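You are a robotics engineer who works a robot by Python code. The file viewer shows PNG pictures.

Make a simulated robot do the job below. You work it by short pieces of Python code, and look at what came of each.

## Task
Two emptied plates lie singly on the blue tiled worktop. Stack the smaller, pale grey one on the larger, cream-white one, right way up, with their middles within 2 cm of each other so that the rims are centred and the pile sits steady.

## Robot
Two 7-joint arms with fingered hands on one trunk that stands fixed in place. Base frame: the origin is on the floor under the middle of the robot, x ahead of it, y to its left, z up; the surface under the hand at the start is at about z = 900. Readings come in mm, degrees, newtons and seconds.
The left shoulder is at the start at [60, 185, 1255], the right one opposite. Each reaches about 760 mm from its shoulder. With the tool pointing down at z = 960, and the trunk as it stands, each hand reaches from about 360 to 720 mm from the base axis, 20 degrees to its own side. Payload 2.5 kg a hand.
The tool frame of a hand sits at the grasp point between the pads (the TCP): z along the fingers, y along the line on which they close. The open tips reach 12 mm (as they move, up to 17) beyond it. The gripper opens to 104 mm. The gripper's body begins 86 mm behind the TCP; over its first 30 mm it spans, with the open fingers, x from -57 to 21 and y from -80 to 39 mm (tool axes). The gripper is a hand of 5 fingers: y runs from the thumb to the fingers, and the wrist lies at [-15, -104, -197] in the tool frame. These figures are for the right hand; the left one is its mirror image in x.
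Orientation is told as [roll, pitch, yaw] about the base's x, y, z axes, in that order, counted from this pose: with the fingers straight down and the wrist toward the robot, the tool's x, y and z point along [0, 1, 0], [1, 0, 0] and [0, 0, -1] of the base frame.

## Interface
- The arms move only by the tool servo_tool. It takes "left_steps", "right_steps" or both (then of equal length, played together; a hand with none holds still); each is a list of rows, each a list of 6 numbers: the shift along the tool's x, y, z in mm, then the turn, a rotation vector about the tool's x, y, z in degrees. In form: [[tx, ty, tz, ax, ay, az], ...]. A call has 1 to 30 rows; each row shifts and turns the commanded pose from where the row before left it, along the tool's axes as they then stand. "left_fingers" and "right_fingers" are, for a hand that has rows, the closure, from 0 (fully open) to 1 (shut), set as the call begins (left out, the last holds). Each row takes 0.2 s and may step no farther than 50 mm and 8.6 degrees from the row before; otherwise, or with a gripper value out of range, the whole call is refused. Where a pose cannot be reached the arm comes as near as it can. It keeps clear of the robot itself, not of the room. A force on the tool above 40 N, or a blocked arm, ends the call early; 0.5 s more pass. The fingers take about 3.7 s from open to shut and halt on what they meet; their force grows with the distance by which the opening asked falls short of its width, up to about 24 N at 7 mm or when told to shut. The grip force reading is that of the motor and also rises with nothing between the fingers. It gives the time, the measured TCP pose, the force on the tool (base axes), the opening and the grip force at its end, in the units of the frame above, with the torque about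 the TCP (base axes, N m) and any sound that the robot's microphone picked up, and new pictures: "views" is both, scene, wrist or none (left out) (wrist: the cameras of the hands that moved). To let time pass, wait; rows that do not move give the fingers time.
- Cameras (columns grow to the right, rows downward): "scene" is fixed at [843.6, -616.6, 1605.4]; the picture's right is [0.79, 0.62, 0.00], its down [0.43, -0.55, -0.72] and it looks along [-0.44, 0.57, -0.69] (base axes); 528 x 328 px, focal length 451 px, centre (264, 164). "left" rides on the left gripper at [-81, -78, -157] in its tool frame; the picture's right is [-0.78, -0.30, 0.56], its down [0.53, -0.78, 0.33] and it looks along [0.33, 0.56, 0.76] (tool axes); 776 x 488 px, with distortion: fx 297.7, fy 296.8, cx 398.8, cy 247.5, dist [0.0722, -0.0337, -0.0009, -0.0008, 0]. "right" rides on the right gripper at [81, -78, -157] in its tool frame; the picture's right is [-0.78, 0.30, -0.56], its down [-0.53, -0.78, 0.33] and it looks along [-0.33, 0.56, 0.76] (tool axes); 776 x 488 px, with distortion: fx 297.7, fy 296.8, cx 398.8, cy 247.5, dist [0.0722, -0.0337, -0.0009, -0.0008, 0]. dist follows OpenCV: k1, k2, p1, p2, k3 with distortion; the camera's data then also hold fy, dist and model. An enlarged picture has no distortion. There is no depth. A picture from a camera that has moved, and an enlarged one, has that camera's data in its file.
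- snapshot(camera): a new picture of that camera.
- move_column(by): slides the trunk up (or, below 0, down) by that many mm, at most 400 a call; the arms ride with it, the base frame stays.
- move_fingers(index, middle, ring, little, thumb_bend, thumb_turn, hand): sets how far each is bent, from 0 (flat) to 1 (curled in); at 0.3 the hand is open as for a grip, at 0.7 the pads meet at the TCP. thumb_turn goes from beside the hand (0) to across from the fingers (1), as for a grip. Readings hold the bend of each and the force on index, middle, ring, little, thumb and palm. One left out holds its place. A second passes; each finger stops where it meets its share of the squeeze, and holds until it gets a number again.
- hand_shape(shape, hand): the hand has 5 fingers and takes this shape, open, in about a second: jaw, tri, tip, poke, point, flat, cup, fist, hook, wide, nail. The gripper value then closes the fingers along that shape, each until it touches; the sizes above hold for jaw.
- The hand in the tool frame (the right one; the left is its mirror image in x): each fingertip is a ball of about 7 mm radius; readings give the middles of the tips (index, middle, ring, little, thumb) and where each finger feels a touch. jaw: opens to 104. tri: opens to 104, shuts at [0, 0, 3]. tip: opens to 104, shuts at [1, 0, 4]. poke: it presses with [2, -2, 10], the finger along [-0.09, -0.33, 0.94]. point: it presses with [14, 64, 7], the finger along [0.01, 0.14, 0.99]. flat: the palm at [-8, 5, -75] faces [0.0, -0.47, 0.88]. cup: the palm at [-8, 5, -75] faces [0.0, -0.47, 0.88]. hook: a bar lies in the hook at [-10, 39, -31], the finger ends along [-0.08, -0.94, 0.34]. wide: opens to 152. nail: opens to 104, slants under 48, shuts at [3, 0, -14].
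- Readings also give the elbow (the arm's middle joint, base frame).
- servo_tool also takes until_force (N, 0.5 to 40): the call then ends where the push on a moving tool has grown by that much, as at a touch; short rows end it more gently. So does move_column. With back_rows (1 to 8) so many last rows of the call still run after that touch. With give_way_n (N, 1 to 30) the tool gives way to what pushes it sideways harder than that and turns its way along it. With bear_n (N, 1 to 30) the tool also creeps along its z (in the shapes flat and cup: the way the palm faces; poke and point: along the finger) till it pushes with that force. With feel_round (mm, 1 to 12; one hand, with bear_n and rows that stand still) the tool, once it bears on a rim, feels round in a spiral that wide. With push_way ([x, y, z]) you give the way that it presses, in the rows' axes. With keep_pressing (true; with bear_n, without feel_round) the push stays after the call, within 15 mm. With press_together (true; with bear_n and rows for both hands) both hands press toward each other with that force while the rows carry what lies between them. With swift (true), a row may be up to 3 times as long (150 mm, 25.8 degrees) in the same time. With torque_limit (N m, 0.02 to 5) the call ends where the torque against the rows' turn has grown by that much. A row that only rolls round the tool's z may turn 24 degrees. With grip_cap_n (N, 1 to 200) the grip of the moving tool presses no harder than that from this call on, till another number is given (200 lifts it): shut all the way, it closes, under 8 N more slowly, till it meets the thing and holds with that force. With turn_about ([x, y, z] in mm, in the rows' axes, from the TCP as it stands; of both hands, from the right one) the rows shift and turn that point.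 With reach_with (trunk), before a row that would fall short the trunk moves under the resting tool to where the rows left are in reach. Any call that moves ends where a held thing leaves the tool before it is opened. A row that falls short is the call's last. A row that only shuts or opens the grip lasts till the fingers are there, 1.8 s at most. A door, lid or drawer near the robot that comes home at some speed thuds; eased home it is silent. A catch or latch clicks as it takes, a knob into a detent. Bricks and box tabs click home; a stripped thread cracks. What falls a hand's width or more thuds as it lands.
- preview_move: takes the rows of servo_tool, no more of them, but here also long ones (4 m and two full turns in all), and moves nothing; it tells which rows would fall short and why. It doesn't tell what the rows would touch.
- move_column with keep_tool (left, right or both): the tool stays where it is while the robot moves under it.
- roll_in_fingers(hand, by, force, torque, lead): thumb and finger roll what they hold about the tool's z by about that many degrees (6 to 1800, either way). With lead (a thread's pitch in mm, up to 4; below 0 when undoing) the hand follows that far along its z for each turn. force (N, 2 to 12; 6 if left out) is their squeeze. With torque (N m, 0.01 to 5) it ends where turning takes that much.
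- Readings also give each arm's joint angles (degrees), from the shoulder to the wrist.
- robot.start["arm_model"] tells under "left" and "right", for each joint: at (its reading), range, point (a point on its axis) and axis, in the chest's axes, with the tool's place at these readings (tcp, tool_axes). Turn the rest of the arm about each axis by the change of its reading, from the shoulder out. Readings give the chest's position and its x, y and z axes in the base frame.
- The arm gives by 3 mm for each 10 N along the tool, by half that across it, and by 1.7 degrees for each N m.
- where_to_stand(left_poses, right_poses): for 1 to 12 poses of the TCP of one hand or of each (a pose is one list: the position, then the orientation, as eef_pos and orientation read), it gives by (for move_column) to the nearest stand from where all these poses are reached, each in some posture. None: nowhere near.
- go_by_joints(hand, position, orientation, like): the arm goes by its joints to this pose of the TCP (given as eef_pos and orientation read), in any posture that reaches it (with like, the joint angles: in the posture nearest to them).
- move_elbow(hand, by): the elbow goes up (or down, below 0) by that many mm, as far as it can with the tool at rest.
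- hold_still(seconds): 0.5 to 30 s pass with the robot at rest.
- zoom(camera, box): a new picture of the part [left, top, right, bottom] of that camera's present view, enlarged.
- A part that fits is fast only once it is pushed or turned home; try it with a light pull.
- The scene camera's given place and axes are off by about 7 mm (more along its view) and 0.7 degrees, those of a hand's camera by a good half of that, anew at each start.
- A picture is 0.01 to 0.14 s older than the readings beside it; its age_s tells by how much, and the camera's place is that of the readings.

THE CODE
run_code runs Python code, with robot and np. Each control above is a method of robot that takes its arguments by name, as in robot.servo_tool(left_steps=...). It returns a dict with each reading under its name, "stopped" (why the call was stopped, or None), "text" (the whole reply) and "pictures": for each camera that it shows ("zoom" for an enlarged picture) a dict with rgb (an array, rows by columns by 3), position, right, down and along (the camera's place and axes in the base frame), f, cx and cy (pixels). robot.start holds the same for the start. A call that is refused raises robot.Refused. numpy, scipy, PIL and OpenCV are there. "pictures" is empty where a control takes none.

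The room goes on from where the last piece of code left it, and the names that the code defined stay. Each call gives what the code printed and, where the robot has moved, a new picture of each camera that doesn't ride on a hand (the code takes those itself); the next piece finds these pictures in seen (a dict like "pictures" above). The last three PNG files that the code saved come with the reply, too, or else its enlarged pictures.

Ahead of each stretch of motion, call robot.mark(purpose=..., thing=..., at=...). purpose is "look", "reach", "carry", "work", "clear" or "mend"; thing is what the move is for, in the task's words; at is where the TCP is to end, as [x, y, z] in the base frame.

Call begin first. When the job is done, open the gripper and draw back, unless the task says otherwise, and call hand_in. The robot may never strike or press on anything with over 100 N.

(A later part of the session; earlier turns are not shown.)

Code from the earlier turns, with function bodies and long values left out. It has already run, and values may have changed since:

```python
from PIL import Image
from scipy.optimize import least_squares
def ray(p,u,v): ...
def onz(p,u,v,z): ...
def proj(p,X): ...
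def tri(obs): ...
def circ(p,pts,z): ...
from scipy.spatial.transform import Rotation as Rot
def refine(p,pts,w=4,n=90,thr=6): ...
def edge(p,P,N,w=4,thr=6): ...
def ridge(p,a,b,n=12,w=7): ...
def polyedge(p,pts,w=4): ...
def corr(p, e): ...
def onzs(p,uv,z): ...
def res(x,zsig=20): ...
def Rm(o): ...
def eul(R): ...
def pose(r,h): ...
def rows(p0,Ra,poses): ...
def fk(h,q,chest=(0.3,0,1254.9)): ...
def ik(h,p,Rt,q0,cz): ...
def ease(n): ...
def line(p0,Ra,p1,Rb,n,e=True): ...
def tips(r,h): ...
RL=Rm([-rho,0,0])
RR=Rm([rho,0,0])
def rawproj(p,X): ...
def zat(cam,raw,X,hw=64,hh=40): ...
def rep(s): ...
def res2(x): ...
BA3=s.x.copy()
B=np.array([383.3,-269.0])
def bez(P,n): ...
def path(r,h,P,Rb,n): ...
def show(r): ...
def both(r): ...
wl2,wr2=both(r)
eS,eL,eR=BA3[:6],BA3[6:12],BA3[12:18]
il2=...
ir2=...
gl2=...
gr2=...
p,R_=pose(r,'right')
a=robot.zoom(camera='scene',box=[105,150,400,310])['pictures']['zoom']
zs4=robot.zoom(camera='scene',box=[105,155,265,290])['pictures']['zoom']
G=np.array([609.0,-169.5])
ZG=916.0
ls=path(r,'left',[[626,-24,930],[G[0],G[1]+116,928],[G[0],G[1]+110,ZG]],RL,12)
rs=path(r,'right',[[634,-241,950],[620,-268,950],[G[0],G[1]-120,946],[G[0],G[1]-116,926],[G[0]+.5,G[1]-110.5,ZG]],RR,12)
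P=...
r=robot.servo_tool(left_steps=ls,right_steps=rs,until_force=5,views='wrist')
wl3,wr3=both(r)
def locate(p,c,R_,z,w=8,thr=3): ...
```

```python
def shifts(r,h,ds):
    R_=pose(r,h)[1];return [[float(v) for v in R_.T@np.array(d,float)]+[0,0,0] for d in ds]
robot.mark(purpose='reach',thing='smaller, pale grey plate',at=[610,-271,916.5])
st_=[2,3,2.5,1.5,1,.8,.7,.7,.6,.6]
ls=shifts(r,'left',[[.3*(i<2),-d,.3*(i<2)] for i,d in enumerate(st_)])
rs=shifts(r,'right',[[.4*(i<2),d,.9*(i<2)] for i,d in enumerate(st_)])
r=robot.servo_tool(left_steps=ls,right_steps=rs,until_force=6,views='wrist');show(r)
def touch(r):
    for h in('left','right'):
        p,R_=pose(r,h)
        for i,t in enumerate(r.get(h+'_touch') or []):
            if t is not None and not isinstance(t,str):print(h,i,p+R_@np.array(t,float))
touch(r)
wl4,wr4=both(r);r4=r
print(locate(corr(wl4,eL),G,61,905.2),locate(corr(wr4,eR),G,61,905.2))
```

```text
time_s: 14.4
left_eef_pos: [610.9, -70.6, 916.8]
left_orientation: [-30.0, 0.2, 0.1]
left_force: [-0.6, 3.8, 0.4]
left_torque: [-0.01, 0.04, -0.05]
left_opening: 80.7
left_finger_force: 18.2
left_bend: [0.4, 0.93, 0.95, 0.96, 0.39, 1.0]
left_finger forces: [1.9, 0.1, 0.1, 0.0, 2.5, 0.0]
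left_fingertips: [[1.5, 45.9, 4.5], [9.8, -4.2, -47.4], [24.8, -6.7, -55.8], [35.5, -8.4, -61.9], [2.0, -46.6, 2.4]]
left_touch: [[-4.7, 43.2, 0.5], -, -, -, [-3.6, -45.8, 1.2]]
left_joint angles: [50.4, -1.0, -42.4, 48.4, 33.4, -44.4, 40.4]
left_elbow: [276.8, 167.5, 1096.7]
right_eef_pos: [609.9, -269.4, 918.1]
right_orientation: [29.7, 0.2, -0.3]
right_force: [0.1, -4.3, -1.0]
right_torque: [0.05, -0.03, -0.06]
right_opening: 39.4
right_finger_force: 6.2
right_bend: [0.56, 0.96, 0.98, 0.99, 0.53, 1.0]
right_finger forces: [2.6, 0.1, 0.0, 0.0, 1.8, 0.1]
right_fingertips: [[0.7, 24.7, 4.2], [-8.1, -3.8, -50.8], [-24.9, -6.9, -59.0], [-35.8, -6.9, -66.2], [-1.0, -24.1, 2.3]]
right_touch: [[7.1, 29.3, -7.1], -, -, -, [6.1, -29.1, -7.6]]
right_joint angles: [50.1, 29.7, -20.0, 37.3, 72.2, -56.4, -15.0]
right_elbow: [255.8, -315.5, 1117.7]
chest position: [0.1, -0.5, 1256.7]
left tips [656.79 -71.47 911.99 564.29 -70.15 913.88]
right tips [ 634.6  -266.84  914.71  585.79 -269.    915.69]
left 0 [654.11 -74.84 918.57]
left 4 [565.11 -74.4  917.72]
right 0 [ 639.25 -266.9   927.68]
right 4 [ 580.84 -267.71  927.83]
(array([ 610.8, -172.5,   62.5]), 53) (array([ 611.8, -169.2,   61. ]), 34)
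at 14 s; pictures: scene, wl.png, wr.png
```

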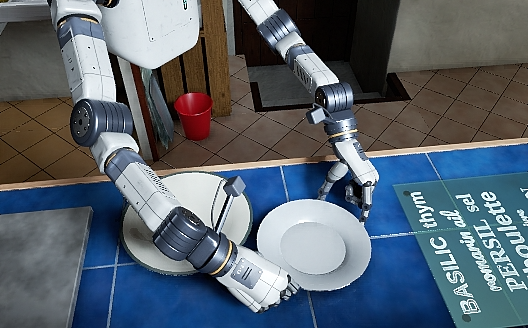

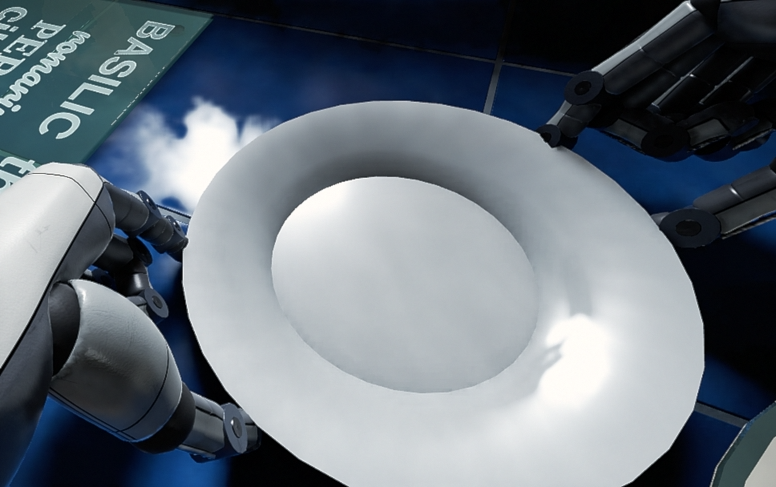

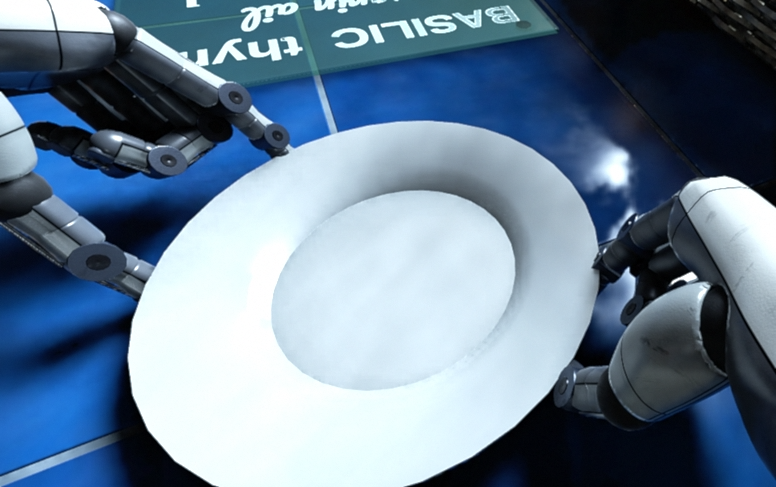

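```python
q=robot.snapshot(camera='left');print(q['text']);print(q.keys())
wl5,wr5=both(r)
a=robot.zoom(camera='scene',box=[220,170,400,320])['pictures']['zoom']
Image.fromarray(a['rgb']).resize((1056,656),Image.LANCZOS).save('a.png')
```

```text
taken
dict_keys(['stopped', 'text', 'taken', 'pictures'])
at 14 s; pictures: wl.png, wr.png, a.png
```

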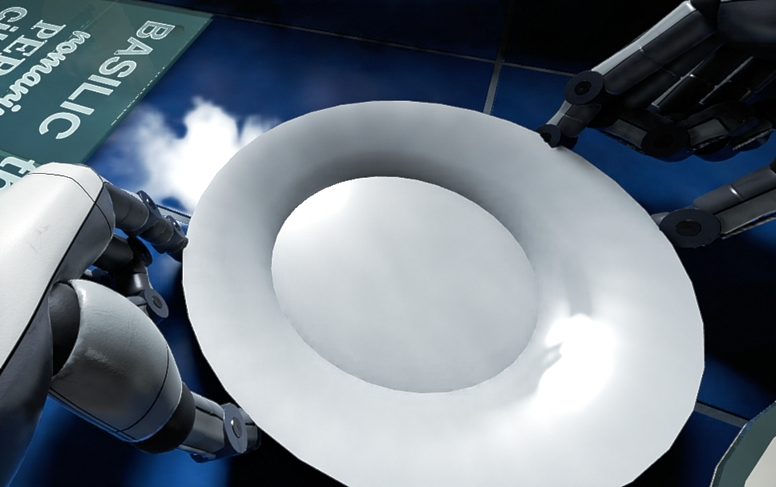

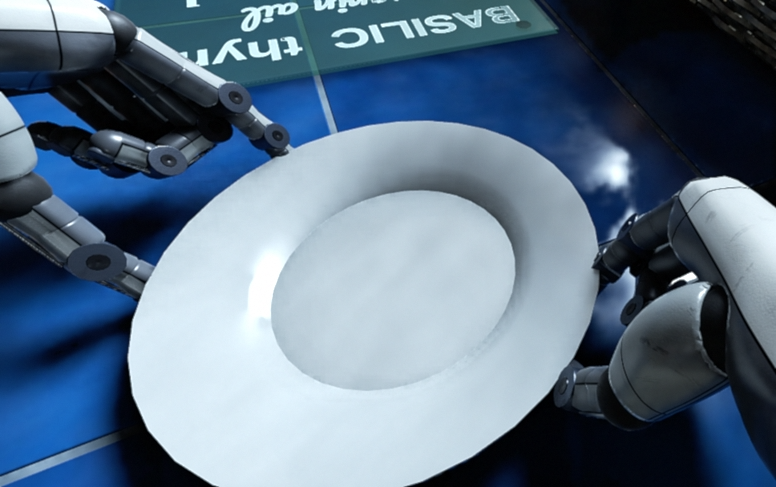

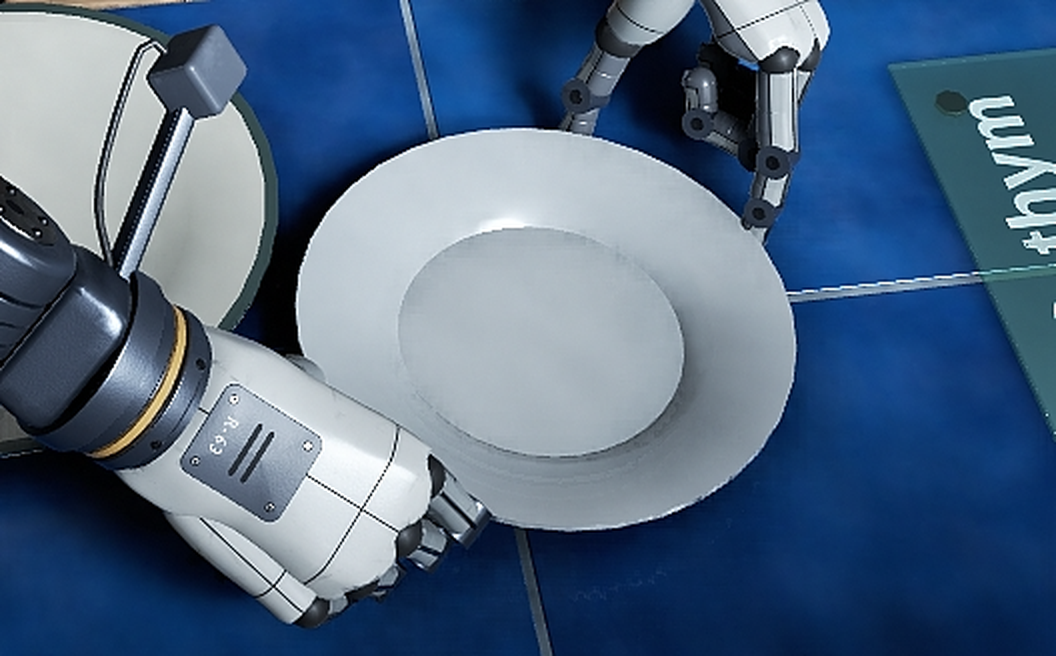

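```python
def mid(r):
    pr,Rr=pose(r,'right');pl,_=pose(r,'left');return [float(v) for v in Rr.T@((pl-pr)/2)]
robot.mark(purpose='carry',thing='smaller, pale grey plate',at=[383,-368,928])
dz=[0,0,1.5,3,4,3,1.5]
ls=shifts(r,'left',[[0,0,d*1.2] for d in dz]);rs=shifts(r,'right',[[0,0,d*.9] for d in dz])
r=robot.servo_tool(left_steps=ls,right_steps=rs,press_together=True,bear_n=6,turn_about=mid(r),views='wrist');show(r);touch(r)
wl6,wr6=both(r);r6=r
```

```text
time_s: 15.9
left_eef_pos: [608.8, -72.3, 919.9]
left_orientation: [-30.1, 0.1, -0.2]
left_force: [-0.2, 3.7, -1.4]
left_torque: [-0.06, -0.04, -0.2]
left_opening: 76.0
left_finger_force: 0.2
left_bend: [0.41, 0.93, 0.96, 0.98, 0.4, 1.0]
left_finger forces: [0.0, 0.0, 0.0, 0.1, 3.5, 0.0]
left_fingertips: [[-0.5, 44.9, 3.8], [9.8, -2.8, -47.0], [23.3, -8.5, -56.9], [37.1, -7.9, -64.2], [1.2, -47.9, 3.3]]
left_touch: [-, -, -, -, [-5.2, -48.3, -15.2]]
left_joint angles: [50.4, -1.0, -42.2, 49.0, 33.3, -44.9, 40.4]
left_elbow: [276.8, 167.5, 1096.7]
right_eef_pos: [608.2, -266.2, 922.0]
right_orientation: [29.8, 0.1, -0.2]
right_force: [-0.5, -2.8, -0.9]
right_torque: [0.07, -0.04, 0.15]
right_opening: 78.4
right_finger_force: 0.0
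right_bend: [0.4, 0.93, 0.95, 0.96, 0.41, 1.0]
right_finger forces: [0.0, 0.0, 0.0, 0.0, 3.5, 0.1]
right_fingertips: [[-0.2, 44.0, 4.5], [-9.4, -4.9, -46.5], [-24.9, -6.5, -55.4], [-36.0, -8.2, -62.4], [-1.0, -47.5, 3.0]]
right_touch: [-, -, -, -, [4.7, -48.2, -13.8]]
right_joint angles: [49.5, 30.1, -20.0, 39.3, 71.9, -56.9, -13.8]
right_elbow: [252.1, -316.3, 1115.5]
chest position: [0.2, -0.6, 1256.8]
stopped in row 6 (left hand): the held thing left the tool; the commanded pose is now the measured one
left tips [653.69 -74.8  916.78 560.89 -72.75 916.53]
right tips [ 652.2  -264.29  917.92  560.7  -265.41  918.98]
left 4 [560.54 -69.01 935.74]
right 4 [ 560.02 -268.81  936.4 ]
at 16 s; pictures: scene, wl.png, wr.png
```

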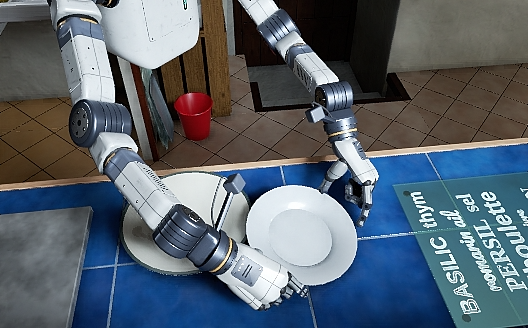

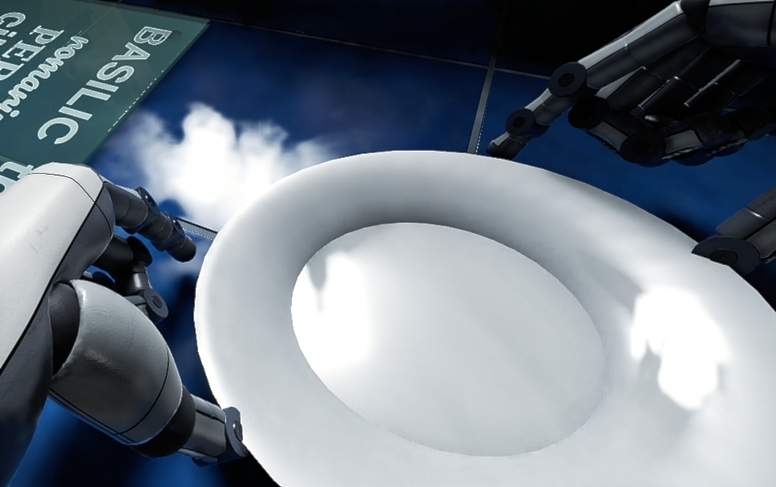

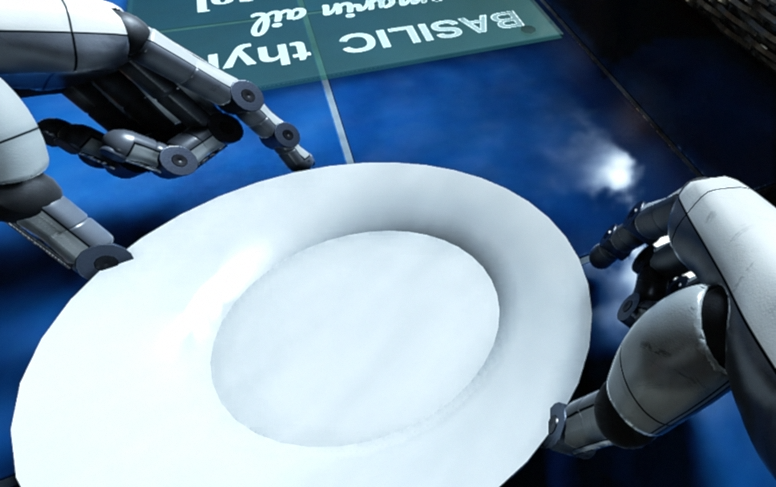

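```python
il6=refine(wl6,[(291,305),(303,265),(340,236),(400,222),(470,232),(540,267),(590,320),(606,370),(592,418),(555,447),(500,456),(430,446),(355,406),(305,352)],w=5,thr=3)
ir6=refine(wr6,[(211,375),(225,325),(270,274),(330,242),(390,231),(445,241),(485,271),(499,315),(485,368),(440,416),(380,441),(320,446),(255,432),(220,402)],w=5,thr=3)
gl6=polyedge(wl6,[(213,390),(198,335),(197,285),(220,232),(265,190),(325,162),(400,150),(470,153),(550,171),(630,205),(685,236)],w=5)
gr6=polyedge(wr6,[(15,470),(12,425),(30,365),(70,305),(150,236),(220,195),(300,170),(370,162),(440,168),(510,193),(560,233),(588,290),(588,345),(570,395)],w=5)
def fit3(obs,x0):
    def f(x):
        n=np.array([x[3],x[4],1]);n/=np.linalg.norm(n);out=[]
        for p,uv,Rr,dz in obs:
            c=x[:3]+n*dz;d=np.array([ray(p,*q) for q in uv]);P=p['position']+d*(((c-p['position'])@n)/(d@n))[:,None]
            out+=list(np.linalg.norm(P-c,axis=1)-Rr)
        return np.array(out)
    s=least_squares(f,x0,loss='soft_l1',f_scale=.5);return s.x[:3],np.degrees(np.arctan(s.x[3:])),np.std(s.fun).round(2)
print(fit3([(corr(wl6,eL),il6,60.9,-18.1),(corr(wr6,eR),ir6,60.9,-18.1),(corr(wl6,eL),gl6,104.8,0),(corr(wr6,eR),gr6,104.8,0)],[592,-169,930,.1,0]))
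a=robot.zoom(camera='scene',box=[200,165,400,310])['pictures']['zoom']
Image.fromarray(a['rgb']).resize((1056,656),Image.LANCZOS).save('a.png')
```

```text
(array([ 583.81, -168.78,  936.25]), array([11.9 , -0.03]), np.float64(0.55))
at 16 s; pictures: a.png
```

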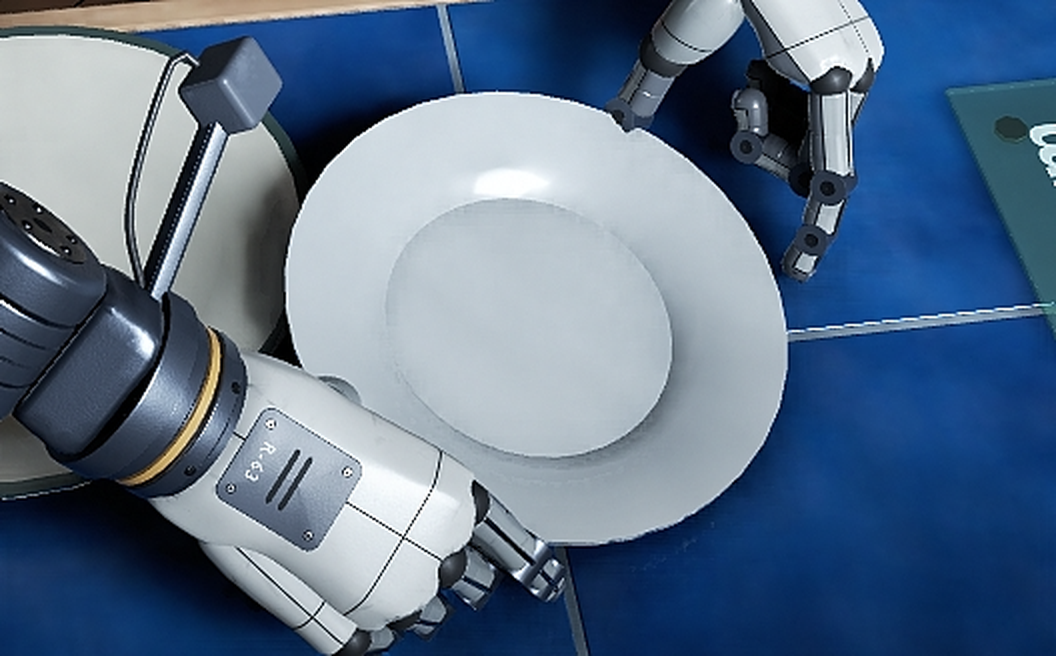

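```python
robot.mark(purpose='mend',thing='smaller, pale grey plate',at=[622,-257,917])
r=robot.move_fingers(index=0.35,hand='right')
r=robot.move_fingers(index=0.35,hand='left');show(r);touch(r)
```

```text
time_s: 18.2
left_eef_pos: [608.9, -71.9, 920.0]
left_orientation: [-30.2, 0.2, -0.3]
left_force: [0.9, 4.8, -0.8]
left_mean force: [-0.45, 4.09, -0.83]
left_torque: [-0.07, -0.07, -0.21]
left_opening: 83.1
left_finger_force: 2.7
left_bend: [0.36, 0.93, 0.95, 0.96, 0.4, 0.99]
left_finger forces: [0.0, 0.0, 0.0, 0.0, 4.5, 0.0]
left_fingertips: [[-6.0, 52.1, 4.6], [9.8, -2.8, -47.0], [23.8, -7.8, -57.0], [37.1, -8.3, -62.1], [0.0, -45.9, 2.3]]
left_touch: [-, -, -, -, [-6.2, -47.6, -14.2]]
left_joint angles: [50.4, -0.9, -42.2, 49.1, 33.5, -45.0, 40.2]
left_elbow: [276.8, 167.5, 1096.7]
right_eef_pos: [607.9, -266.9, 921.9]
right_orientation: [29.8, 0.1, -0.1]
right_force: [0.0, -2.8, -0.6]
right_mean force: [-0.06, -3.98, -1.18]
right_torque: [0.06, -0.06, 0.19]
right_opening: 85.0
right_finger_force: 1.5
right_bend: [0.35, 0.93, 0.95, 0.96, 0.4, 0.99]
right_finger forces: [0.0, 0.0, 0.0, 0.0, 4.2, 0.0]
right_fingertips: [[7.2, 51.2, 4.1], [-9.4, -4.9, -46.5], [-24.9, -7.0, -55.5], [-36.0, -8.2, -62.4], [-0.5, -48.1, 2.8]]
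right_touch: [-, -, -, -, [5.9, -47.6, -14.5]]
right_joint angles: [49.5, 30.1, -19.9, 39.1, 72.0, -57.0, -14.0]
right_elbow: [252.1, -316.3, 1115.5]
chest position: [-0.1, -0.5, 1256.8]
left tips [660.96 -79.67 918.86 562.99 -72.82 918.17]
right tips [ 659.11 -258.7   921.83  559.8  -265.86  919.31]
left 4 [561.36 -69.87 935.56]
right 4 [ 560.32 -268.9   937.5 ]
at 18 s; pictures: scene
```

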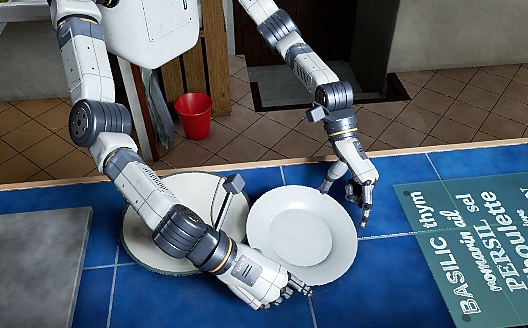

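```python
e=np.diff(np.r_[0,ease(6)])
mv=[np.array([14,25,-4.5])*k for k in e]
part=[1,1.5,1.5,1.5,1.5,1.5,1.5,1.5,1.5,1.5,1.5,1.5]
ls=shifts(r,'left',mv+[[0,d,0] for d in part]);rs=shifts(r,'right',mv+[[0,-d,-.1] for d in part])
r=robot.servo_tool(left_steps=ls,right_steps=rs,views='wrist');show(r);touch(r)
wl7,wr7=both(r);r7=r
```

```text
time_s: 22.2
left_eef_pos: [623.3, -30.5, 918.0]
left_orientation: [-30.2, 0.1, 0.1]
left_force: [1.0, -0.7, -0.4]
left_torque: [0.01, -0.04, 0.0]
left_opening: 83.2
left_finger_force: 0.0
left_bend: [0.35, 0.93, 0.95, 0.96, 0.42, 0.96]
left_finger forces: [0.1, 0.1, 0.1, 0.0, 0.1, 0.0]
left_fingertips: [[-6.2, 52.7, 4.2], [9.8, -2.8, -47.0], [23.8, -7.8, -57.0], [37.1, -8.3, -62.1], [-4.8, -45.6, 3.4]]
left_joint angles: [51.3, 2.7, -39.8, 46.9, 39.8, -44.2, 32.6]
left_elbow: [281.1, 183.8, 1098.1]
right_eef_pos: [622.1, -259.2, 917.2]
right_orientation: [29.9, 0.1, -0.4]
right_force: [1.0, -0.2, -0.3]
right_torque: [0.03, 0.01, 0.02]
right_opening: 84.9
right_finger_force: 0.2
right_bend: [0.35, 0.93, 0.95, 0.96, 0.4, 0.97]
right_finger forces: [0.0, 0.1, 0.0, 0.1, 0.0, 0.0]
right_fingertips: [[7.2, 51.2, 4.1], [-9.4, -4.9, -46.5], [-24.9, -7.0, -55.5], [-36.0, -8.2, -62.4], [4.5, -47.5, 3.0]]
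right_joint angles: [55.0, 26.0, -20.1, 28.5, 71.5, -55.0, -18.9]
right_elbow: [270.9, -296.9, 1131.3]
chest position: [-0.2, -0.5, 1256.8]
left tips [676.01 -37.88 917.4  577.71 -36.44 917.56]
right tips [ 673.36 -251.27  917.15  574.64 -253.47  916.93]
at 22 s; pictures: scene, wl.png, wr.png
```

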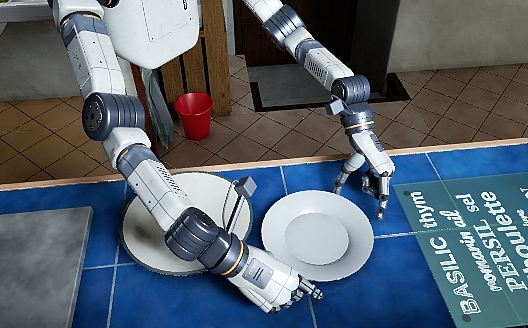

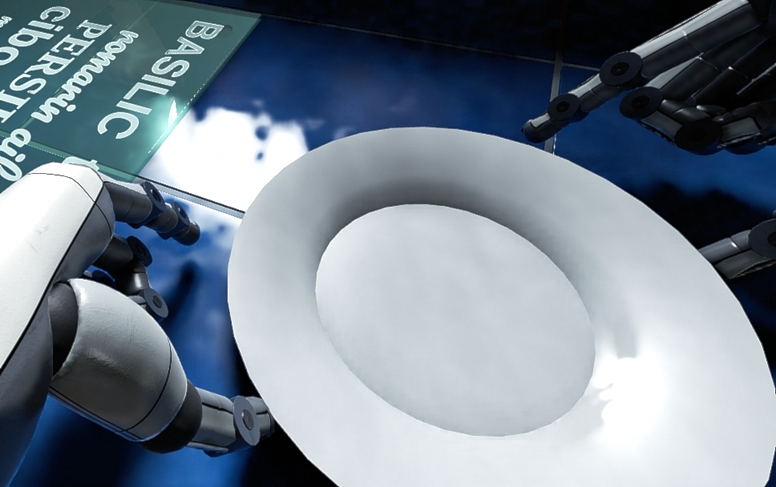

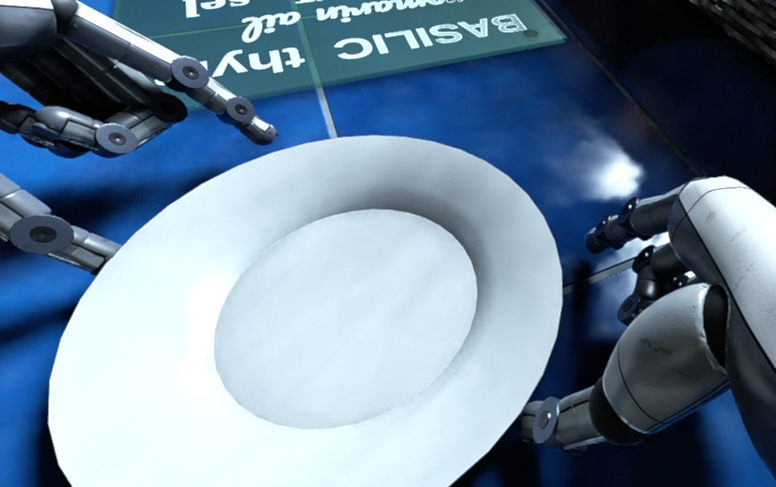

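```python
il7=refine(wl7,[(316,285),(330,243),(368,213),(420,204),(480,215),(540,250),(582,300),(595,355),(580,402),(540,430),(490,436),(420,420),(360,380),(325,330)],w=5,thr=3)
ir7=refine(wr7,[(215,345),(228,295),(268,248),(320,218),(375,209),(425,220),(463,250),(477,295),(462,350),(420,399),(360,424),(300,427),(250,410),(222,378)],w=5,thr=3)
gl7=polyedge(wl7,[(250,380),(232,325),(228,270),(245,213),(285,168),(345,137),(420,127),(490,134),(570,159),(640,198),(690,240)],w=5)
gr7=polyedge(wr7,[(55,465),(49,410),(60,345),(95,280),(160,210),(230,165),(300,142),(370,135),(440,146),(500,175),(543,220),(561,275),(555,335),(535,385)],w=5)
print(fit3([(corr(wl7,eL),il7,60.9,-18.1),(corr(wr7,eR),ir7,60.9,-18.1),(corr(wl7,eL),gl7,104.8,0),(corr(wr7,eR),gr7,104.8,0)],[592,-145,923,0,0]))
print(circ(corr(wl7,eL),il7,905.2),circ(corr(wr7,eR),ir7,905.2))
```

```text
(array([ 601.31, -144.46,  924.26]), array([0.62, 0.12]), np.float64(0.47))
(array([ 601.1, -145.6,   61. ]), np.float64(0.09)) (array([ 601.3, -143.4,   60.7]), np.float64(0.14))
at 22 s; pictures: none, as the robot has not moved
```

```python
G=np.array([601.2,-144.5])
robot.mark(purpose='reach',thing='smaller, pale grey plate',at=[599,-247,914])
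fx=np.array([.1,.22,.28,.22,.12,.06,0,0,0,0,0,0]);dy=np.array([-.3,-.4,.2,1.5,2.2,2.3,2,1.4,1.1,.9,.7,.5])
ls=shifts(r,'left',[[-25.7*a,-b,-3.7*a] for a,b in zip(fx,dy)]);rs=shifts(r,'right',[[-22.8*a,b,-3.3*a] for a,b in zip(fx,dy)])
r=robot.servo_tool(left_steps=ls,right_steps=rs,until_force=6,views='wrist');show(r);touch(r)
wl8,wr8=both(r);r8=r
print(locate(corr(wl8,eL),G,61,905.2),locate(corr(wr8,eR),G,61,905.2))
```

```text
time_s: 25.2
left_eef_pos: [598.0, -42.2, 912.8]
left_orientation: [-30.1, 0.2, 0.2]
left_force: [0.9, 1.7, -0.8]
left_torque: [-0.02, 0.03, 0.04]
left_opening: 82.2
left_finger_force: 1.0
left_bend: [0.35, 0.93, 0.95, 0.96, 0.42, 0.96]
left_finger forces: [1.5, 0.0, 0.0, 0.1, 0.2, 0.1]
left_fingertips: [[-6.6, 52.1, 4.1], [9.8, -2.8, -47.0], [23.8, -7.8, -57.0], [37.1, -8.3, -62.1], [-4.8, -45.6, 3.4]]
left_touch: [[-11.8, 48.2, -0.6], -, -, -, -]
left_joint angles: [45.8, 4.5, -40.7, 57.7, 33.7, -47.3, 40.0]
left_elbow: [262.3, 194.8, 1078.7]
right_eef_pos: [599.6, -247.8, 913.9]
right_orientation: [29.9, 0.2, -0.4]
right_force: [-0.6, 0.0, 0.4]
right_torque: [0.01, 0.0, 0.0]
right_opening: 85.6
right_finger_force: 0.6
right_bend: [0.35, 0.93, 0.95, 0.96, 0.4, 0.97]
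right_finger forces: [0.6, 0.1, 0.1, 0.0, 0.4, 0.0]
right_fingertips: [[5.7, 52.8, 4.5], [-9.4, -4.9, -46.5], [-24.9, -7.0, -55.5], [-36.0, -8.2, -62.4], [4.5, -47.5, 3.0]]
right_touch: [[11.7, 48.9, -0.3], -, -, -, [10.3, -43.6, 0.2]]
right_joint angles: [44.3, 30.3, -20.1, 47.9, 69.4, -55.6, -7.4]
right_elbow: [239.1, -313.9, 1100.5]
chest position: [-0.0, -0.4, 1256.8]
left tips [650.13 -49.78 912.38 552.42 -48.22 912.42]
right tips [ 652.44 -240.98  912.66  552.14 -242.07  913.71]
left 0 [646.26 -51.94 919.07]
right 0 [ 648.59 -238.15  919.82]
right 4 [ 556.08 -238.47  919.01]
(array([ 600.4, -145.3,   61. ]), 87) (array([ 602.9, -144. ,   61.2]), 86)
at 25 s; pictures: scene, wl.png, wr.png
```

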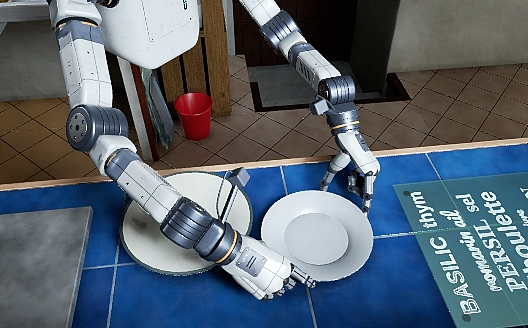

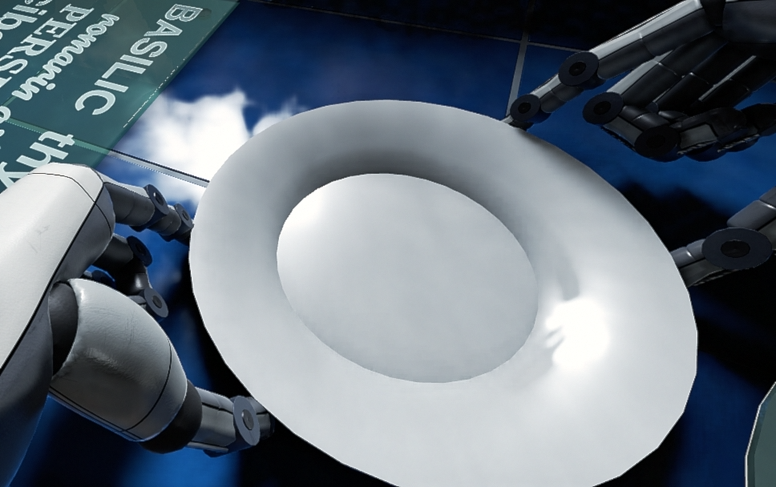

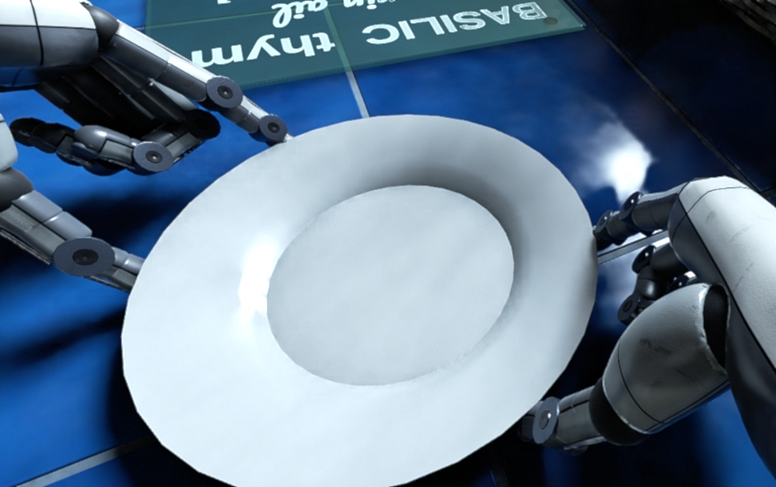

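```python
robot.mark(purpose='carry',thing='smaller, pale grey plate',at=[381,-369,926])
dy=[1,1,.7,.3,0,0,0];dz=[.3,.7,2,3.5,4,3,1.5]
ls=shifts(r,'left',[[.15,-a,b] for a,b in zip(dy,dz)]);rs=shifts(r,'right',[[0,a,b] for a,b in zip(dy,dz)])
r=robot.servo_tool(left_steps=ls,right_steps=rs,views='wrist');show(r);touch(r)
wl9,wr9=both(r);r9=r
```

```text
time_s: 27.1
left_eef_pos: [597.9, -43.2, 927.1]
left_orientation: [-30.2, 0.3, 0.2]
left_force: [-0.3, 2.3, -1.0]
left_torque: [0.0, 0.03, 0.02]
left_opening: 81.4
left_finger_force: 1.7
left_bend: [0.37, 0.93, 0.95, 0.96, 0.41, 0.97]
left_finger forces: [2.5, 0.1, 0.0, 0.0, 1.3, 0.1]
left_fingertips: [[-4.9, 49.9, 4.6], [9.8, -2.8, -47.0], [23.8, -7.8, -57.0], [37.1, -8.3, -62.1], [-2.4, -46.9, 2.9]]
left_touch: [[-10.1, 47.2, 2.0], -, -, -, [-8.9, -44.2, -1.9]]
left_joint angles: [46.5, 4.7, -40.4, 60.1, 33.0, -50.0, 41.4]
left_elbow: [267.3, 195.2, 1081.9]
right_eef_pos: [599.3, -246.5, 929.6]
right_orientation: [29.7, 0.2, -0.2]
right_force: [-0.2, -1.9, -2.1]
right_torque: [-0.05, -0.07, -0.05]
right_opening: 88.6
right_finger_force: 2.5
right_bend: [0.35, 0.93, 0.95, 0.96, 0.4, 0.98]
right_finger forces: [2.4, 0.0, 0.0, 0.0, 2.6, 0.1]
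right_fingertips: [[4.3, 53.1, 3.0], [-9.4, -4.9, -46.5], [-24.9, -7.0, -55.5], [-36.0, -8.2, -62.4], [1.0, -50.9, 1.8]]
right_touch: [[8.4, 50.0, 5.2], -, -, -, [6.6, -47.5, 0.5]]
right_joint angles: [44.1, 31.4, -20.2, 51.6, 68.4, -57.2, -4.2]
right_elbow: [234.5, -319.7, 1101.3]
chest position: [0.1, -0.5, 1256.8]
left tips [647.81 -49.57 925.33 551.01 -46.9  926.05]
right tips [ 652.42 -241.46  928.94  548.4  -244.56  928.71]
left 0 [645.15 -52.77 930.2 ]
left 4 [553.76 -50.09 933.45]
right 0 [ 649.33 -236.8   929.07]
right 4 [ 551.83 -240.35  932.6 ]
at 27 s; pictures: scene, wl.png, wr.png
```

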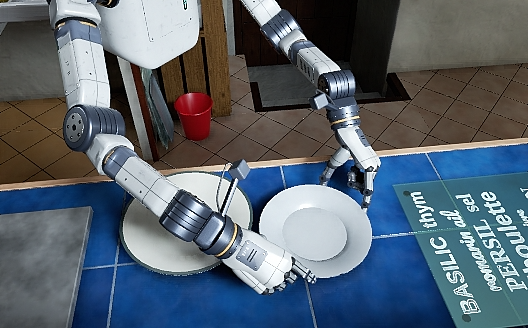

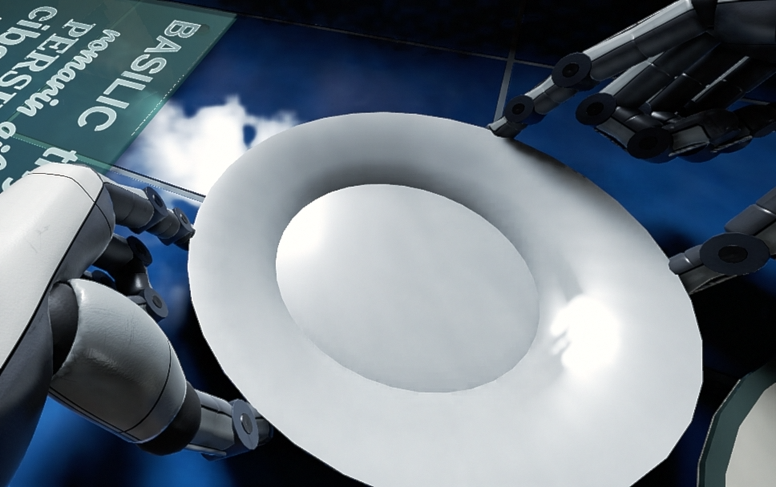

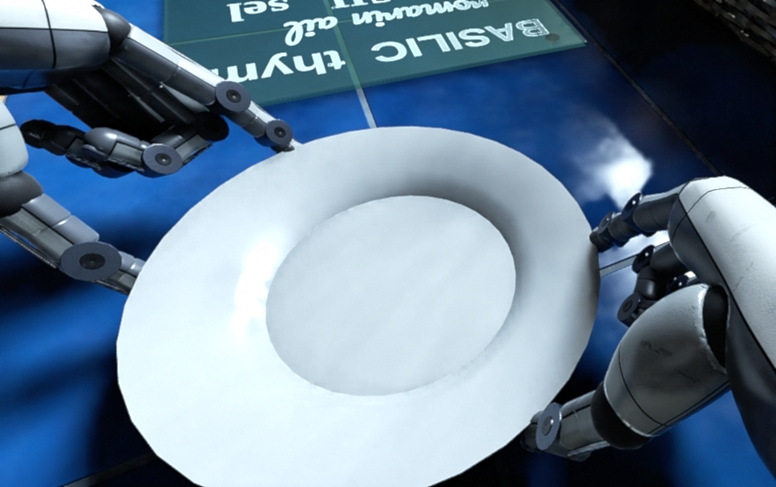

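```python
robot.mark(purpose='mend',thing='smaller, pale grey plate',at=[599,-242,911.5])
fz=np.array([.18,.3,.27,.17,.08,0,0,0,0]);dy=[.4,.3,0,0,.5,1.3,1.3,1,.7]
ls=shifts(r,'left',[[.1,-a,-15.3*b] for a,b in zip(dy,fz)]);rs=shifts(r,'right',[[0,a,-18*b] for a,b in zip(dy,fz)])
r=robot.servo_tool(left_steps=ls,right_steps=rs,until_force=12,views='wrist');show(r);touch(r)
wl10,wr10=both(r);r10=r
```

```text
time_s: 29.4
left_eef_pos: [599.8, -45.3, 911.7]
left_orientation: [-30.0, 0.1, 0.3]
left_force: [-0.2, 6.6, -0.5]
left_torque: [-0.03, 0.0, -0.01]
left_opening: 81.5
left_finger_force: 3.0
left_bend: [0.37, 0.93, 0.95, 0.96, 0.41, 0.98]
left_finger forces: [3.3, 0.0, 0.1, 0.1, 3.2, 0.1]
left_fingertips: [[-5.6, 48.6, 5.2], [9.8, -2.8, -47.0], [23.8, -7.8, -57.0], [37.1, -8.3, -62.1], [-2.6, -47.1, 2.6]]
left_touch: [[-10.0, 45.8, -3.5], -, -, -, [-6.6, -45.2, -3.2]]
left_joint angles: [46.1, 3.5, -40.6, 56.6, 32.8, -47.0, 40.2]
left_elbow: [263.3, 184.8, 1080.8]
right_eef_pos: [599.2, -241.0, 910.4]
right_orientation: [29.6, 0.1, -0.4]
right_force: [-0.5, -5.4, -0.3]
right_torque: [0.05, -0.02, 0.05]
right_opening: 88.5
right_finger_force: 3.0
right_bend: [0.34, 0.93, 0.95, 0.96, 0.4, 0.98]
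right_finger forces: [1.8, 0.0, 0.0, 0.1, 3.5, 0.0]
right_fingertips: [[5.3, 53.1, 3.6], [-9.4, -4.9, -46.5], [-24.9, -7.0, -55.5], [-36.0, -8.2, -62.4], [1.0, -50.3, 2.6]]
right_touch: [[10.5, 50.1, -3.2], -, -, -, [6.7, -46.5, -4.2]]
right_joint angles: [43.6, 29.9, -20.1, 48.9, 68.6, -55.1, -6.5]
right_elbow: [237.3, -317.0, 1097.7]
chest position: [-0.1, -0.4, 1256.8]
left tips [648.44 -52.5  909.91 552.72 -49.1  910.83]
right tips [ 652.34 -234.98  909.8   548.91 -238.5   908.72]
left 0 [645.65 -51.97 919.65]
left 4 [554.63 -49.65 917.85]
right 0 [ 649.37 -233.8   918.28]
right 4 [ 552.74 -236.92  917.44]
at 29 s; pictures: scene, wl.png, wr.png
```

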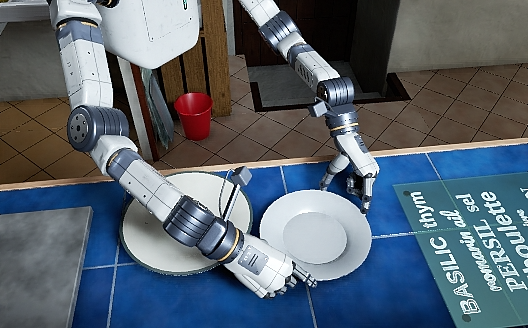

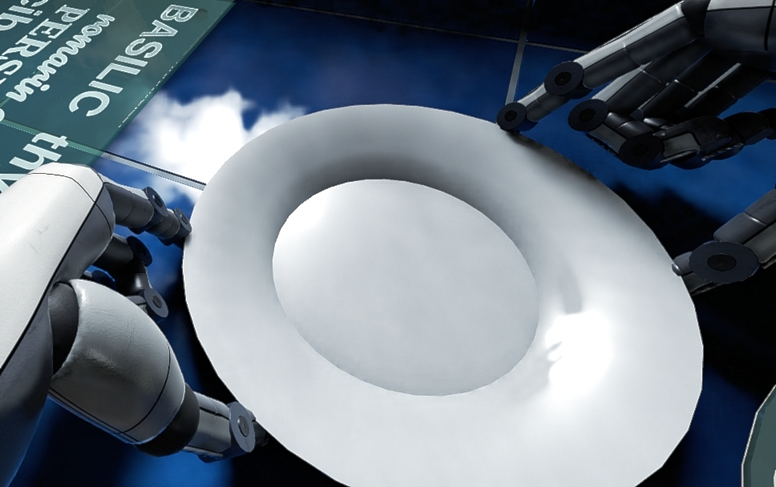

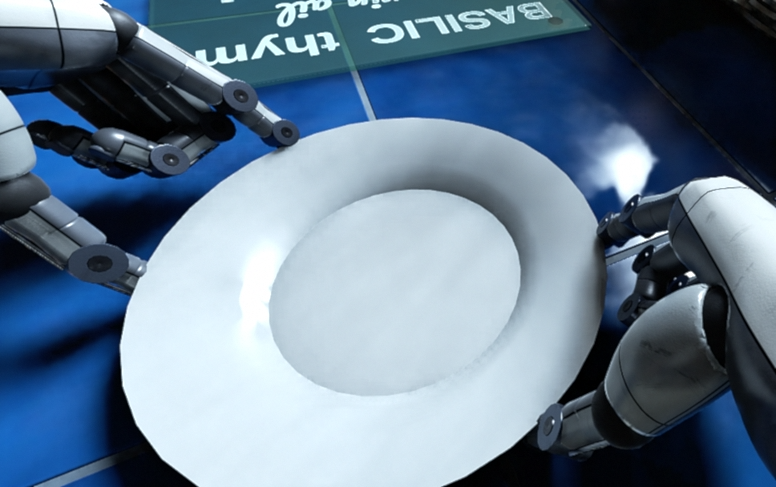

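```python
robot.mark(purpose='carry',thing='smaller, pale grey plate',at=[381,-367,926])
dz=[.5,2,4,5,5,4,1.5]
ls=shifts(r,'left',[[0,0,d] for d in dz]);rs=shifts(r,'right',[[0,0,d*1.03] for d in dz])
r=robot.servo_tool(left_steps=ls,right_steps=rs,press_together=True,bear_n=8,turn_about=mid(r),views='wrist');show(r);touch(r)
wl11,wr11=both(r);r11=r
```

```text
time_s: 31.3
left_eef_pos: [598.9, -47.8, 934.0]
left_orientation: [-29.9, 0.3, 0.4]
left_force: [-0.4, 7.9, -2.1]
left_torque: [-0.08, 0.03, 0.09]
left_opening: 89.8
left_finger_force: 4.2
left_bend: [0.34, 0.93, 0.95, 0.96, 0.41, 0.98]
left_finger forces: [4.7, 0.0, 0.0, 0.0, 3.8, 0.0]
left_fingertips: [[-7.5, 55.4, 3.1], [9.8, -2.8, -47.0], [23.8, -7.8, -57.0], [37.1, -8.3, -62.1], [-0.8, -48.4, 2.5]]
left_touch: [[-12.8, 52.8, -3.4], -, -, -, [-5.9, -47.4, -6.3]]
left_joint angles: [46.9, 4.1, -40.1, 60.4, 32.0, -51.0, 42.2]
left_elbow: [268.2, 193.3, 1085.9]
right_eef_pos: [600.2, -240.2, 932.9]
right_orientation: [29.8, 0.1, -0.9]
right_force: [-0.2, -7.7, -1.4]
right_torque: [0.08, -0.01, -0.22]
right_opening: 87.9
right_finger_force: 4.7
right_bend: [0.35, 0.93, 0.95, 0.96, 0.4, 0.98]
right_finger forces: [6.4, 0.0, 0.0, 0.0, 3.1, 0.0]
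right_fingertips: [[7.3, 52.2, 4.9], [-9.4, -4.9, -46.5], [-24.9, -7.0, -55.5], [-36.0, -8.2, -62.4], [1.2, -50.6, 1.9]]
right_touch: [[10.8, 49.5, -3.3], -, -, -, [5.9, -48.8, -5.0]]
right_joint angles: [43.6, 31.5, -20.3, 53.9, 67.0, -57.3, -1.3]
right_elbow: [236.9, -318.8, 1102.5]
chest position: [0.1, -0.6, 1256.8]
left tips [654.36 -55.46 934.76 550.51 -50.08 932.48]
right tips [ 652.53 -232.25  932.18  549.64 -237.42  931.94]
left 0 [651.81 -56.83 943.05]
left 4 [551.56 -50.1  942.65]
right 0 [ 649.83 -233.25  941.04]
right 4 [ 551.46 -236.8   940.26]
at 31 s; pictures: scene, wl.png, wr.png
```

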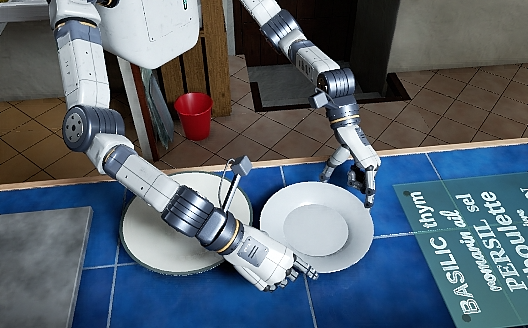

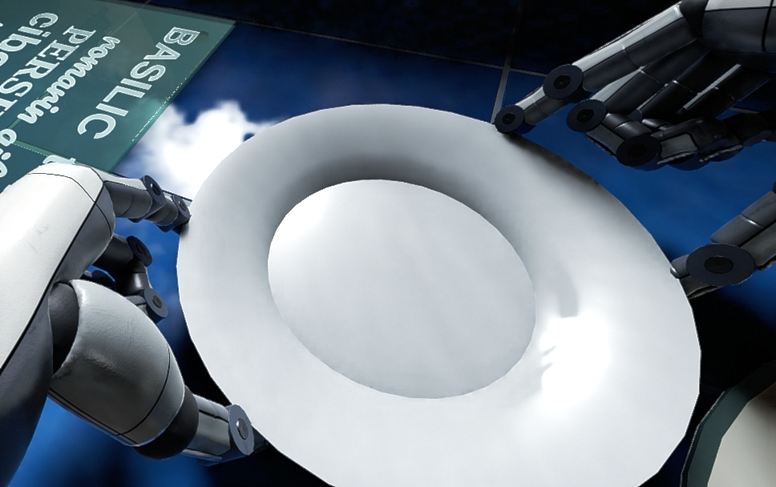

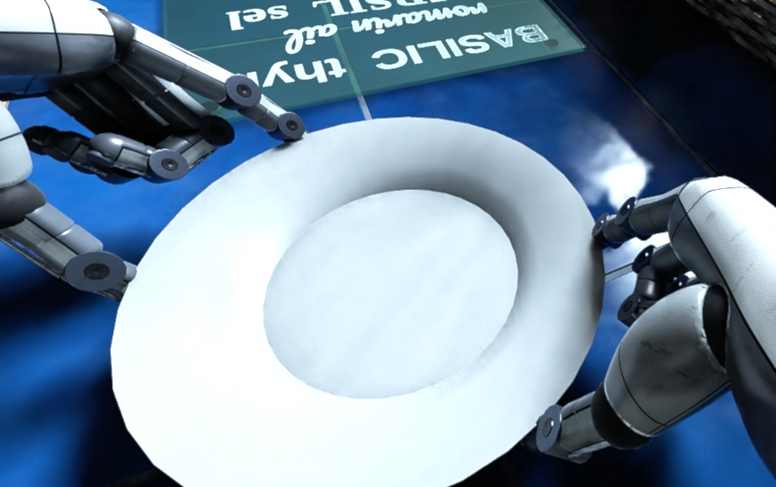

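```python
zs5=robot.zoom(camera='scene',box=[105,155,265,290])['pictures']['zoom']
bb,nb=locate(corr(zs5,eS),B,121.8,923.4,w=5,thr=15);print(bb,nb)
n=24;e=ease(n);D=np.array([B[0]-600.8,B[1]+144.0])
up=16*np.sin(np.clip(np.arange(1,n+1)/7,0,1)*np.pi/2)**2
P=np.c_[np.outer(e,D),up];dP=np.diff(np.vstack([np.zeros(3),P]),axis=0)
ls=shifts(r,'left',dP);rs=shifts(r,'right',dP)
pv=robot.preview_move(left_steps=ls,right_steps=rs);print(pv['text'])
if np.linalg.norm(bb[:2]-B)<3 and nb>30 and 'every row is in reach' in pv['text']:
    r=robot.servo_tool(left_steps=ls,right_steps=rs,press_together=True,bear_n=8,turn_about=mid(r),views='wrist');show(r);touch(r)
    wl12=robot.zoom(camera='left',box=[300,60,776,488])['pictures']['zoom'];wr12=robot.zoom(camera='right',box=[0,60,496,488])['pictures']['zoom'];r12=r
    zs12=robot.zoom(camera='scene',box=[105,145,265,290])['pictures']['zoom']
    Image.fromarray(wl12['rgb']).save('wl.png');Image.fromarray(wr12['rgb']).save('wr.png');Image.fromarray(zs12['rgb']).resize((1056,656),Image.LANCZOS).save('a.png')
```

```text
[ 383.2 -269.   121.9] 69
every row is in reach
left fingertips at the last pose, as now bent (base frame): [[436.0, -184.0, 951.0], [377.0, -144.0, 986.0], [372.0, -127.0, 986.0], [372.0, -112.0, 985.0], [331.0, -178.0, 948.0]]
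right fingertips at the last pose, as now bent (base frame): [[436.0, -356.0, 948.0], [380.0, -396.0, 986.0], [377.0, -414.0, 985.0], [376.0, -427.0, 985.0], [333.0, -363.0, 948.0]]
time_s: 36.4
left_eef_pos: [381.2, -174.0, 948.0]
left_orientation: [-30.0, 0.3, 0.2]
left_force: [-0.7, 7.7, -1.2]
left_torque: [-0.02, 0.03, -0.03]
left_opening: 95.3
left_finger_force: 4.7
left_bend: [0.28, 0.93, 0.95, 0.96, 0.45, 0.98]
left_finger forces: [4.0, 0.0, 0.1, 0.1, 4.9, 0.1]
left_fingertips: [[-9.2, 62.8, 1.4], [9.8, -2.8, -47.0], [23.8, -7.8, -57.0], [37.1, -8.3, -62.1], [0.0, -48.2, 3.2]]
left_touch: [[-13.1, 58.2, -2.2], -, -, -, [-6.1, -45.3, -5.9]]
left_joint angles: [20.8, -4.1, -56.9, 103.7, -4.8, -76.8, 71.3]
left_elbow: [164.9, 149.8, 1007.3]
right_eef_pos: [384.8, -365.5, 948.4]
right_orientation: [29.8, 0.0, -0.9]
right_force: [1.1, -8.1, -1.1]
right_torque: [0.1, -0.04, -0.21]
right_opening: 87.1
right_finger_force: 5.0
right_bend: [0.35, 0.93, 0.95, 0.96, 0.4, 0.98]
right_finger forces: [6.1, 0.0, 0.0, 0.0, 3.3, 0.0]
right_fingertips: [[7.9, 51.1, 6.0], [-9.4, -4.9, -46.5], [-24.9, -7.0, -55.5], [-36.0, -8.2, -62.4], [1.2, -50.6, 1.9]]
right_touch: [[11.5, 48.3, -3.0], -, -, -, [5.3, -47.9, -6.6]]
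right_joint angles: [-19.8, 54.8, 25.0, 93.9, 91.7, -60.9, -8.1]
right_elbow: [25.4, -411.6, 1111.7]
chest position: [-0.0, -0.7, 1256.8]
left tips [ 444.05 -182.45  951.06  332.99 -175.77  945.48]
right tips [ 436.05 -356.47  947.12  334.24 -362.72  947.35]
left 0 [ 439.48 -184.04  956.15]
left 4 [ 335.95 -176.49  956.4 ]
right 0 [ 433.23 -357.77  956.72]
right 4 [ 336.93 -363.43  956.76]
at 36 s; pictures: scene, wl.png, wr.png, a.png
```

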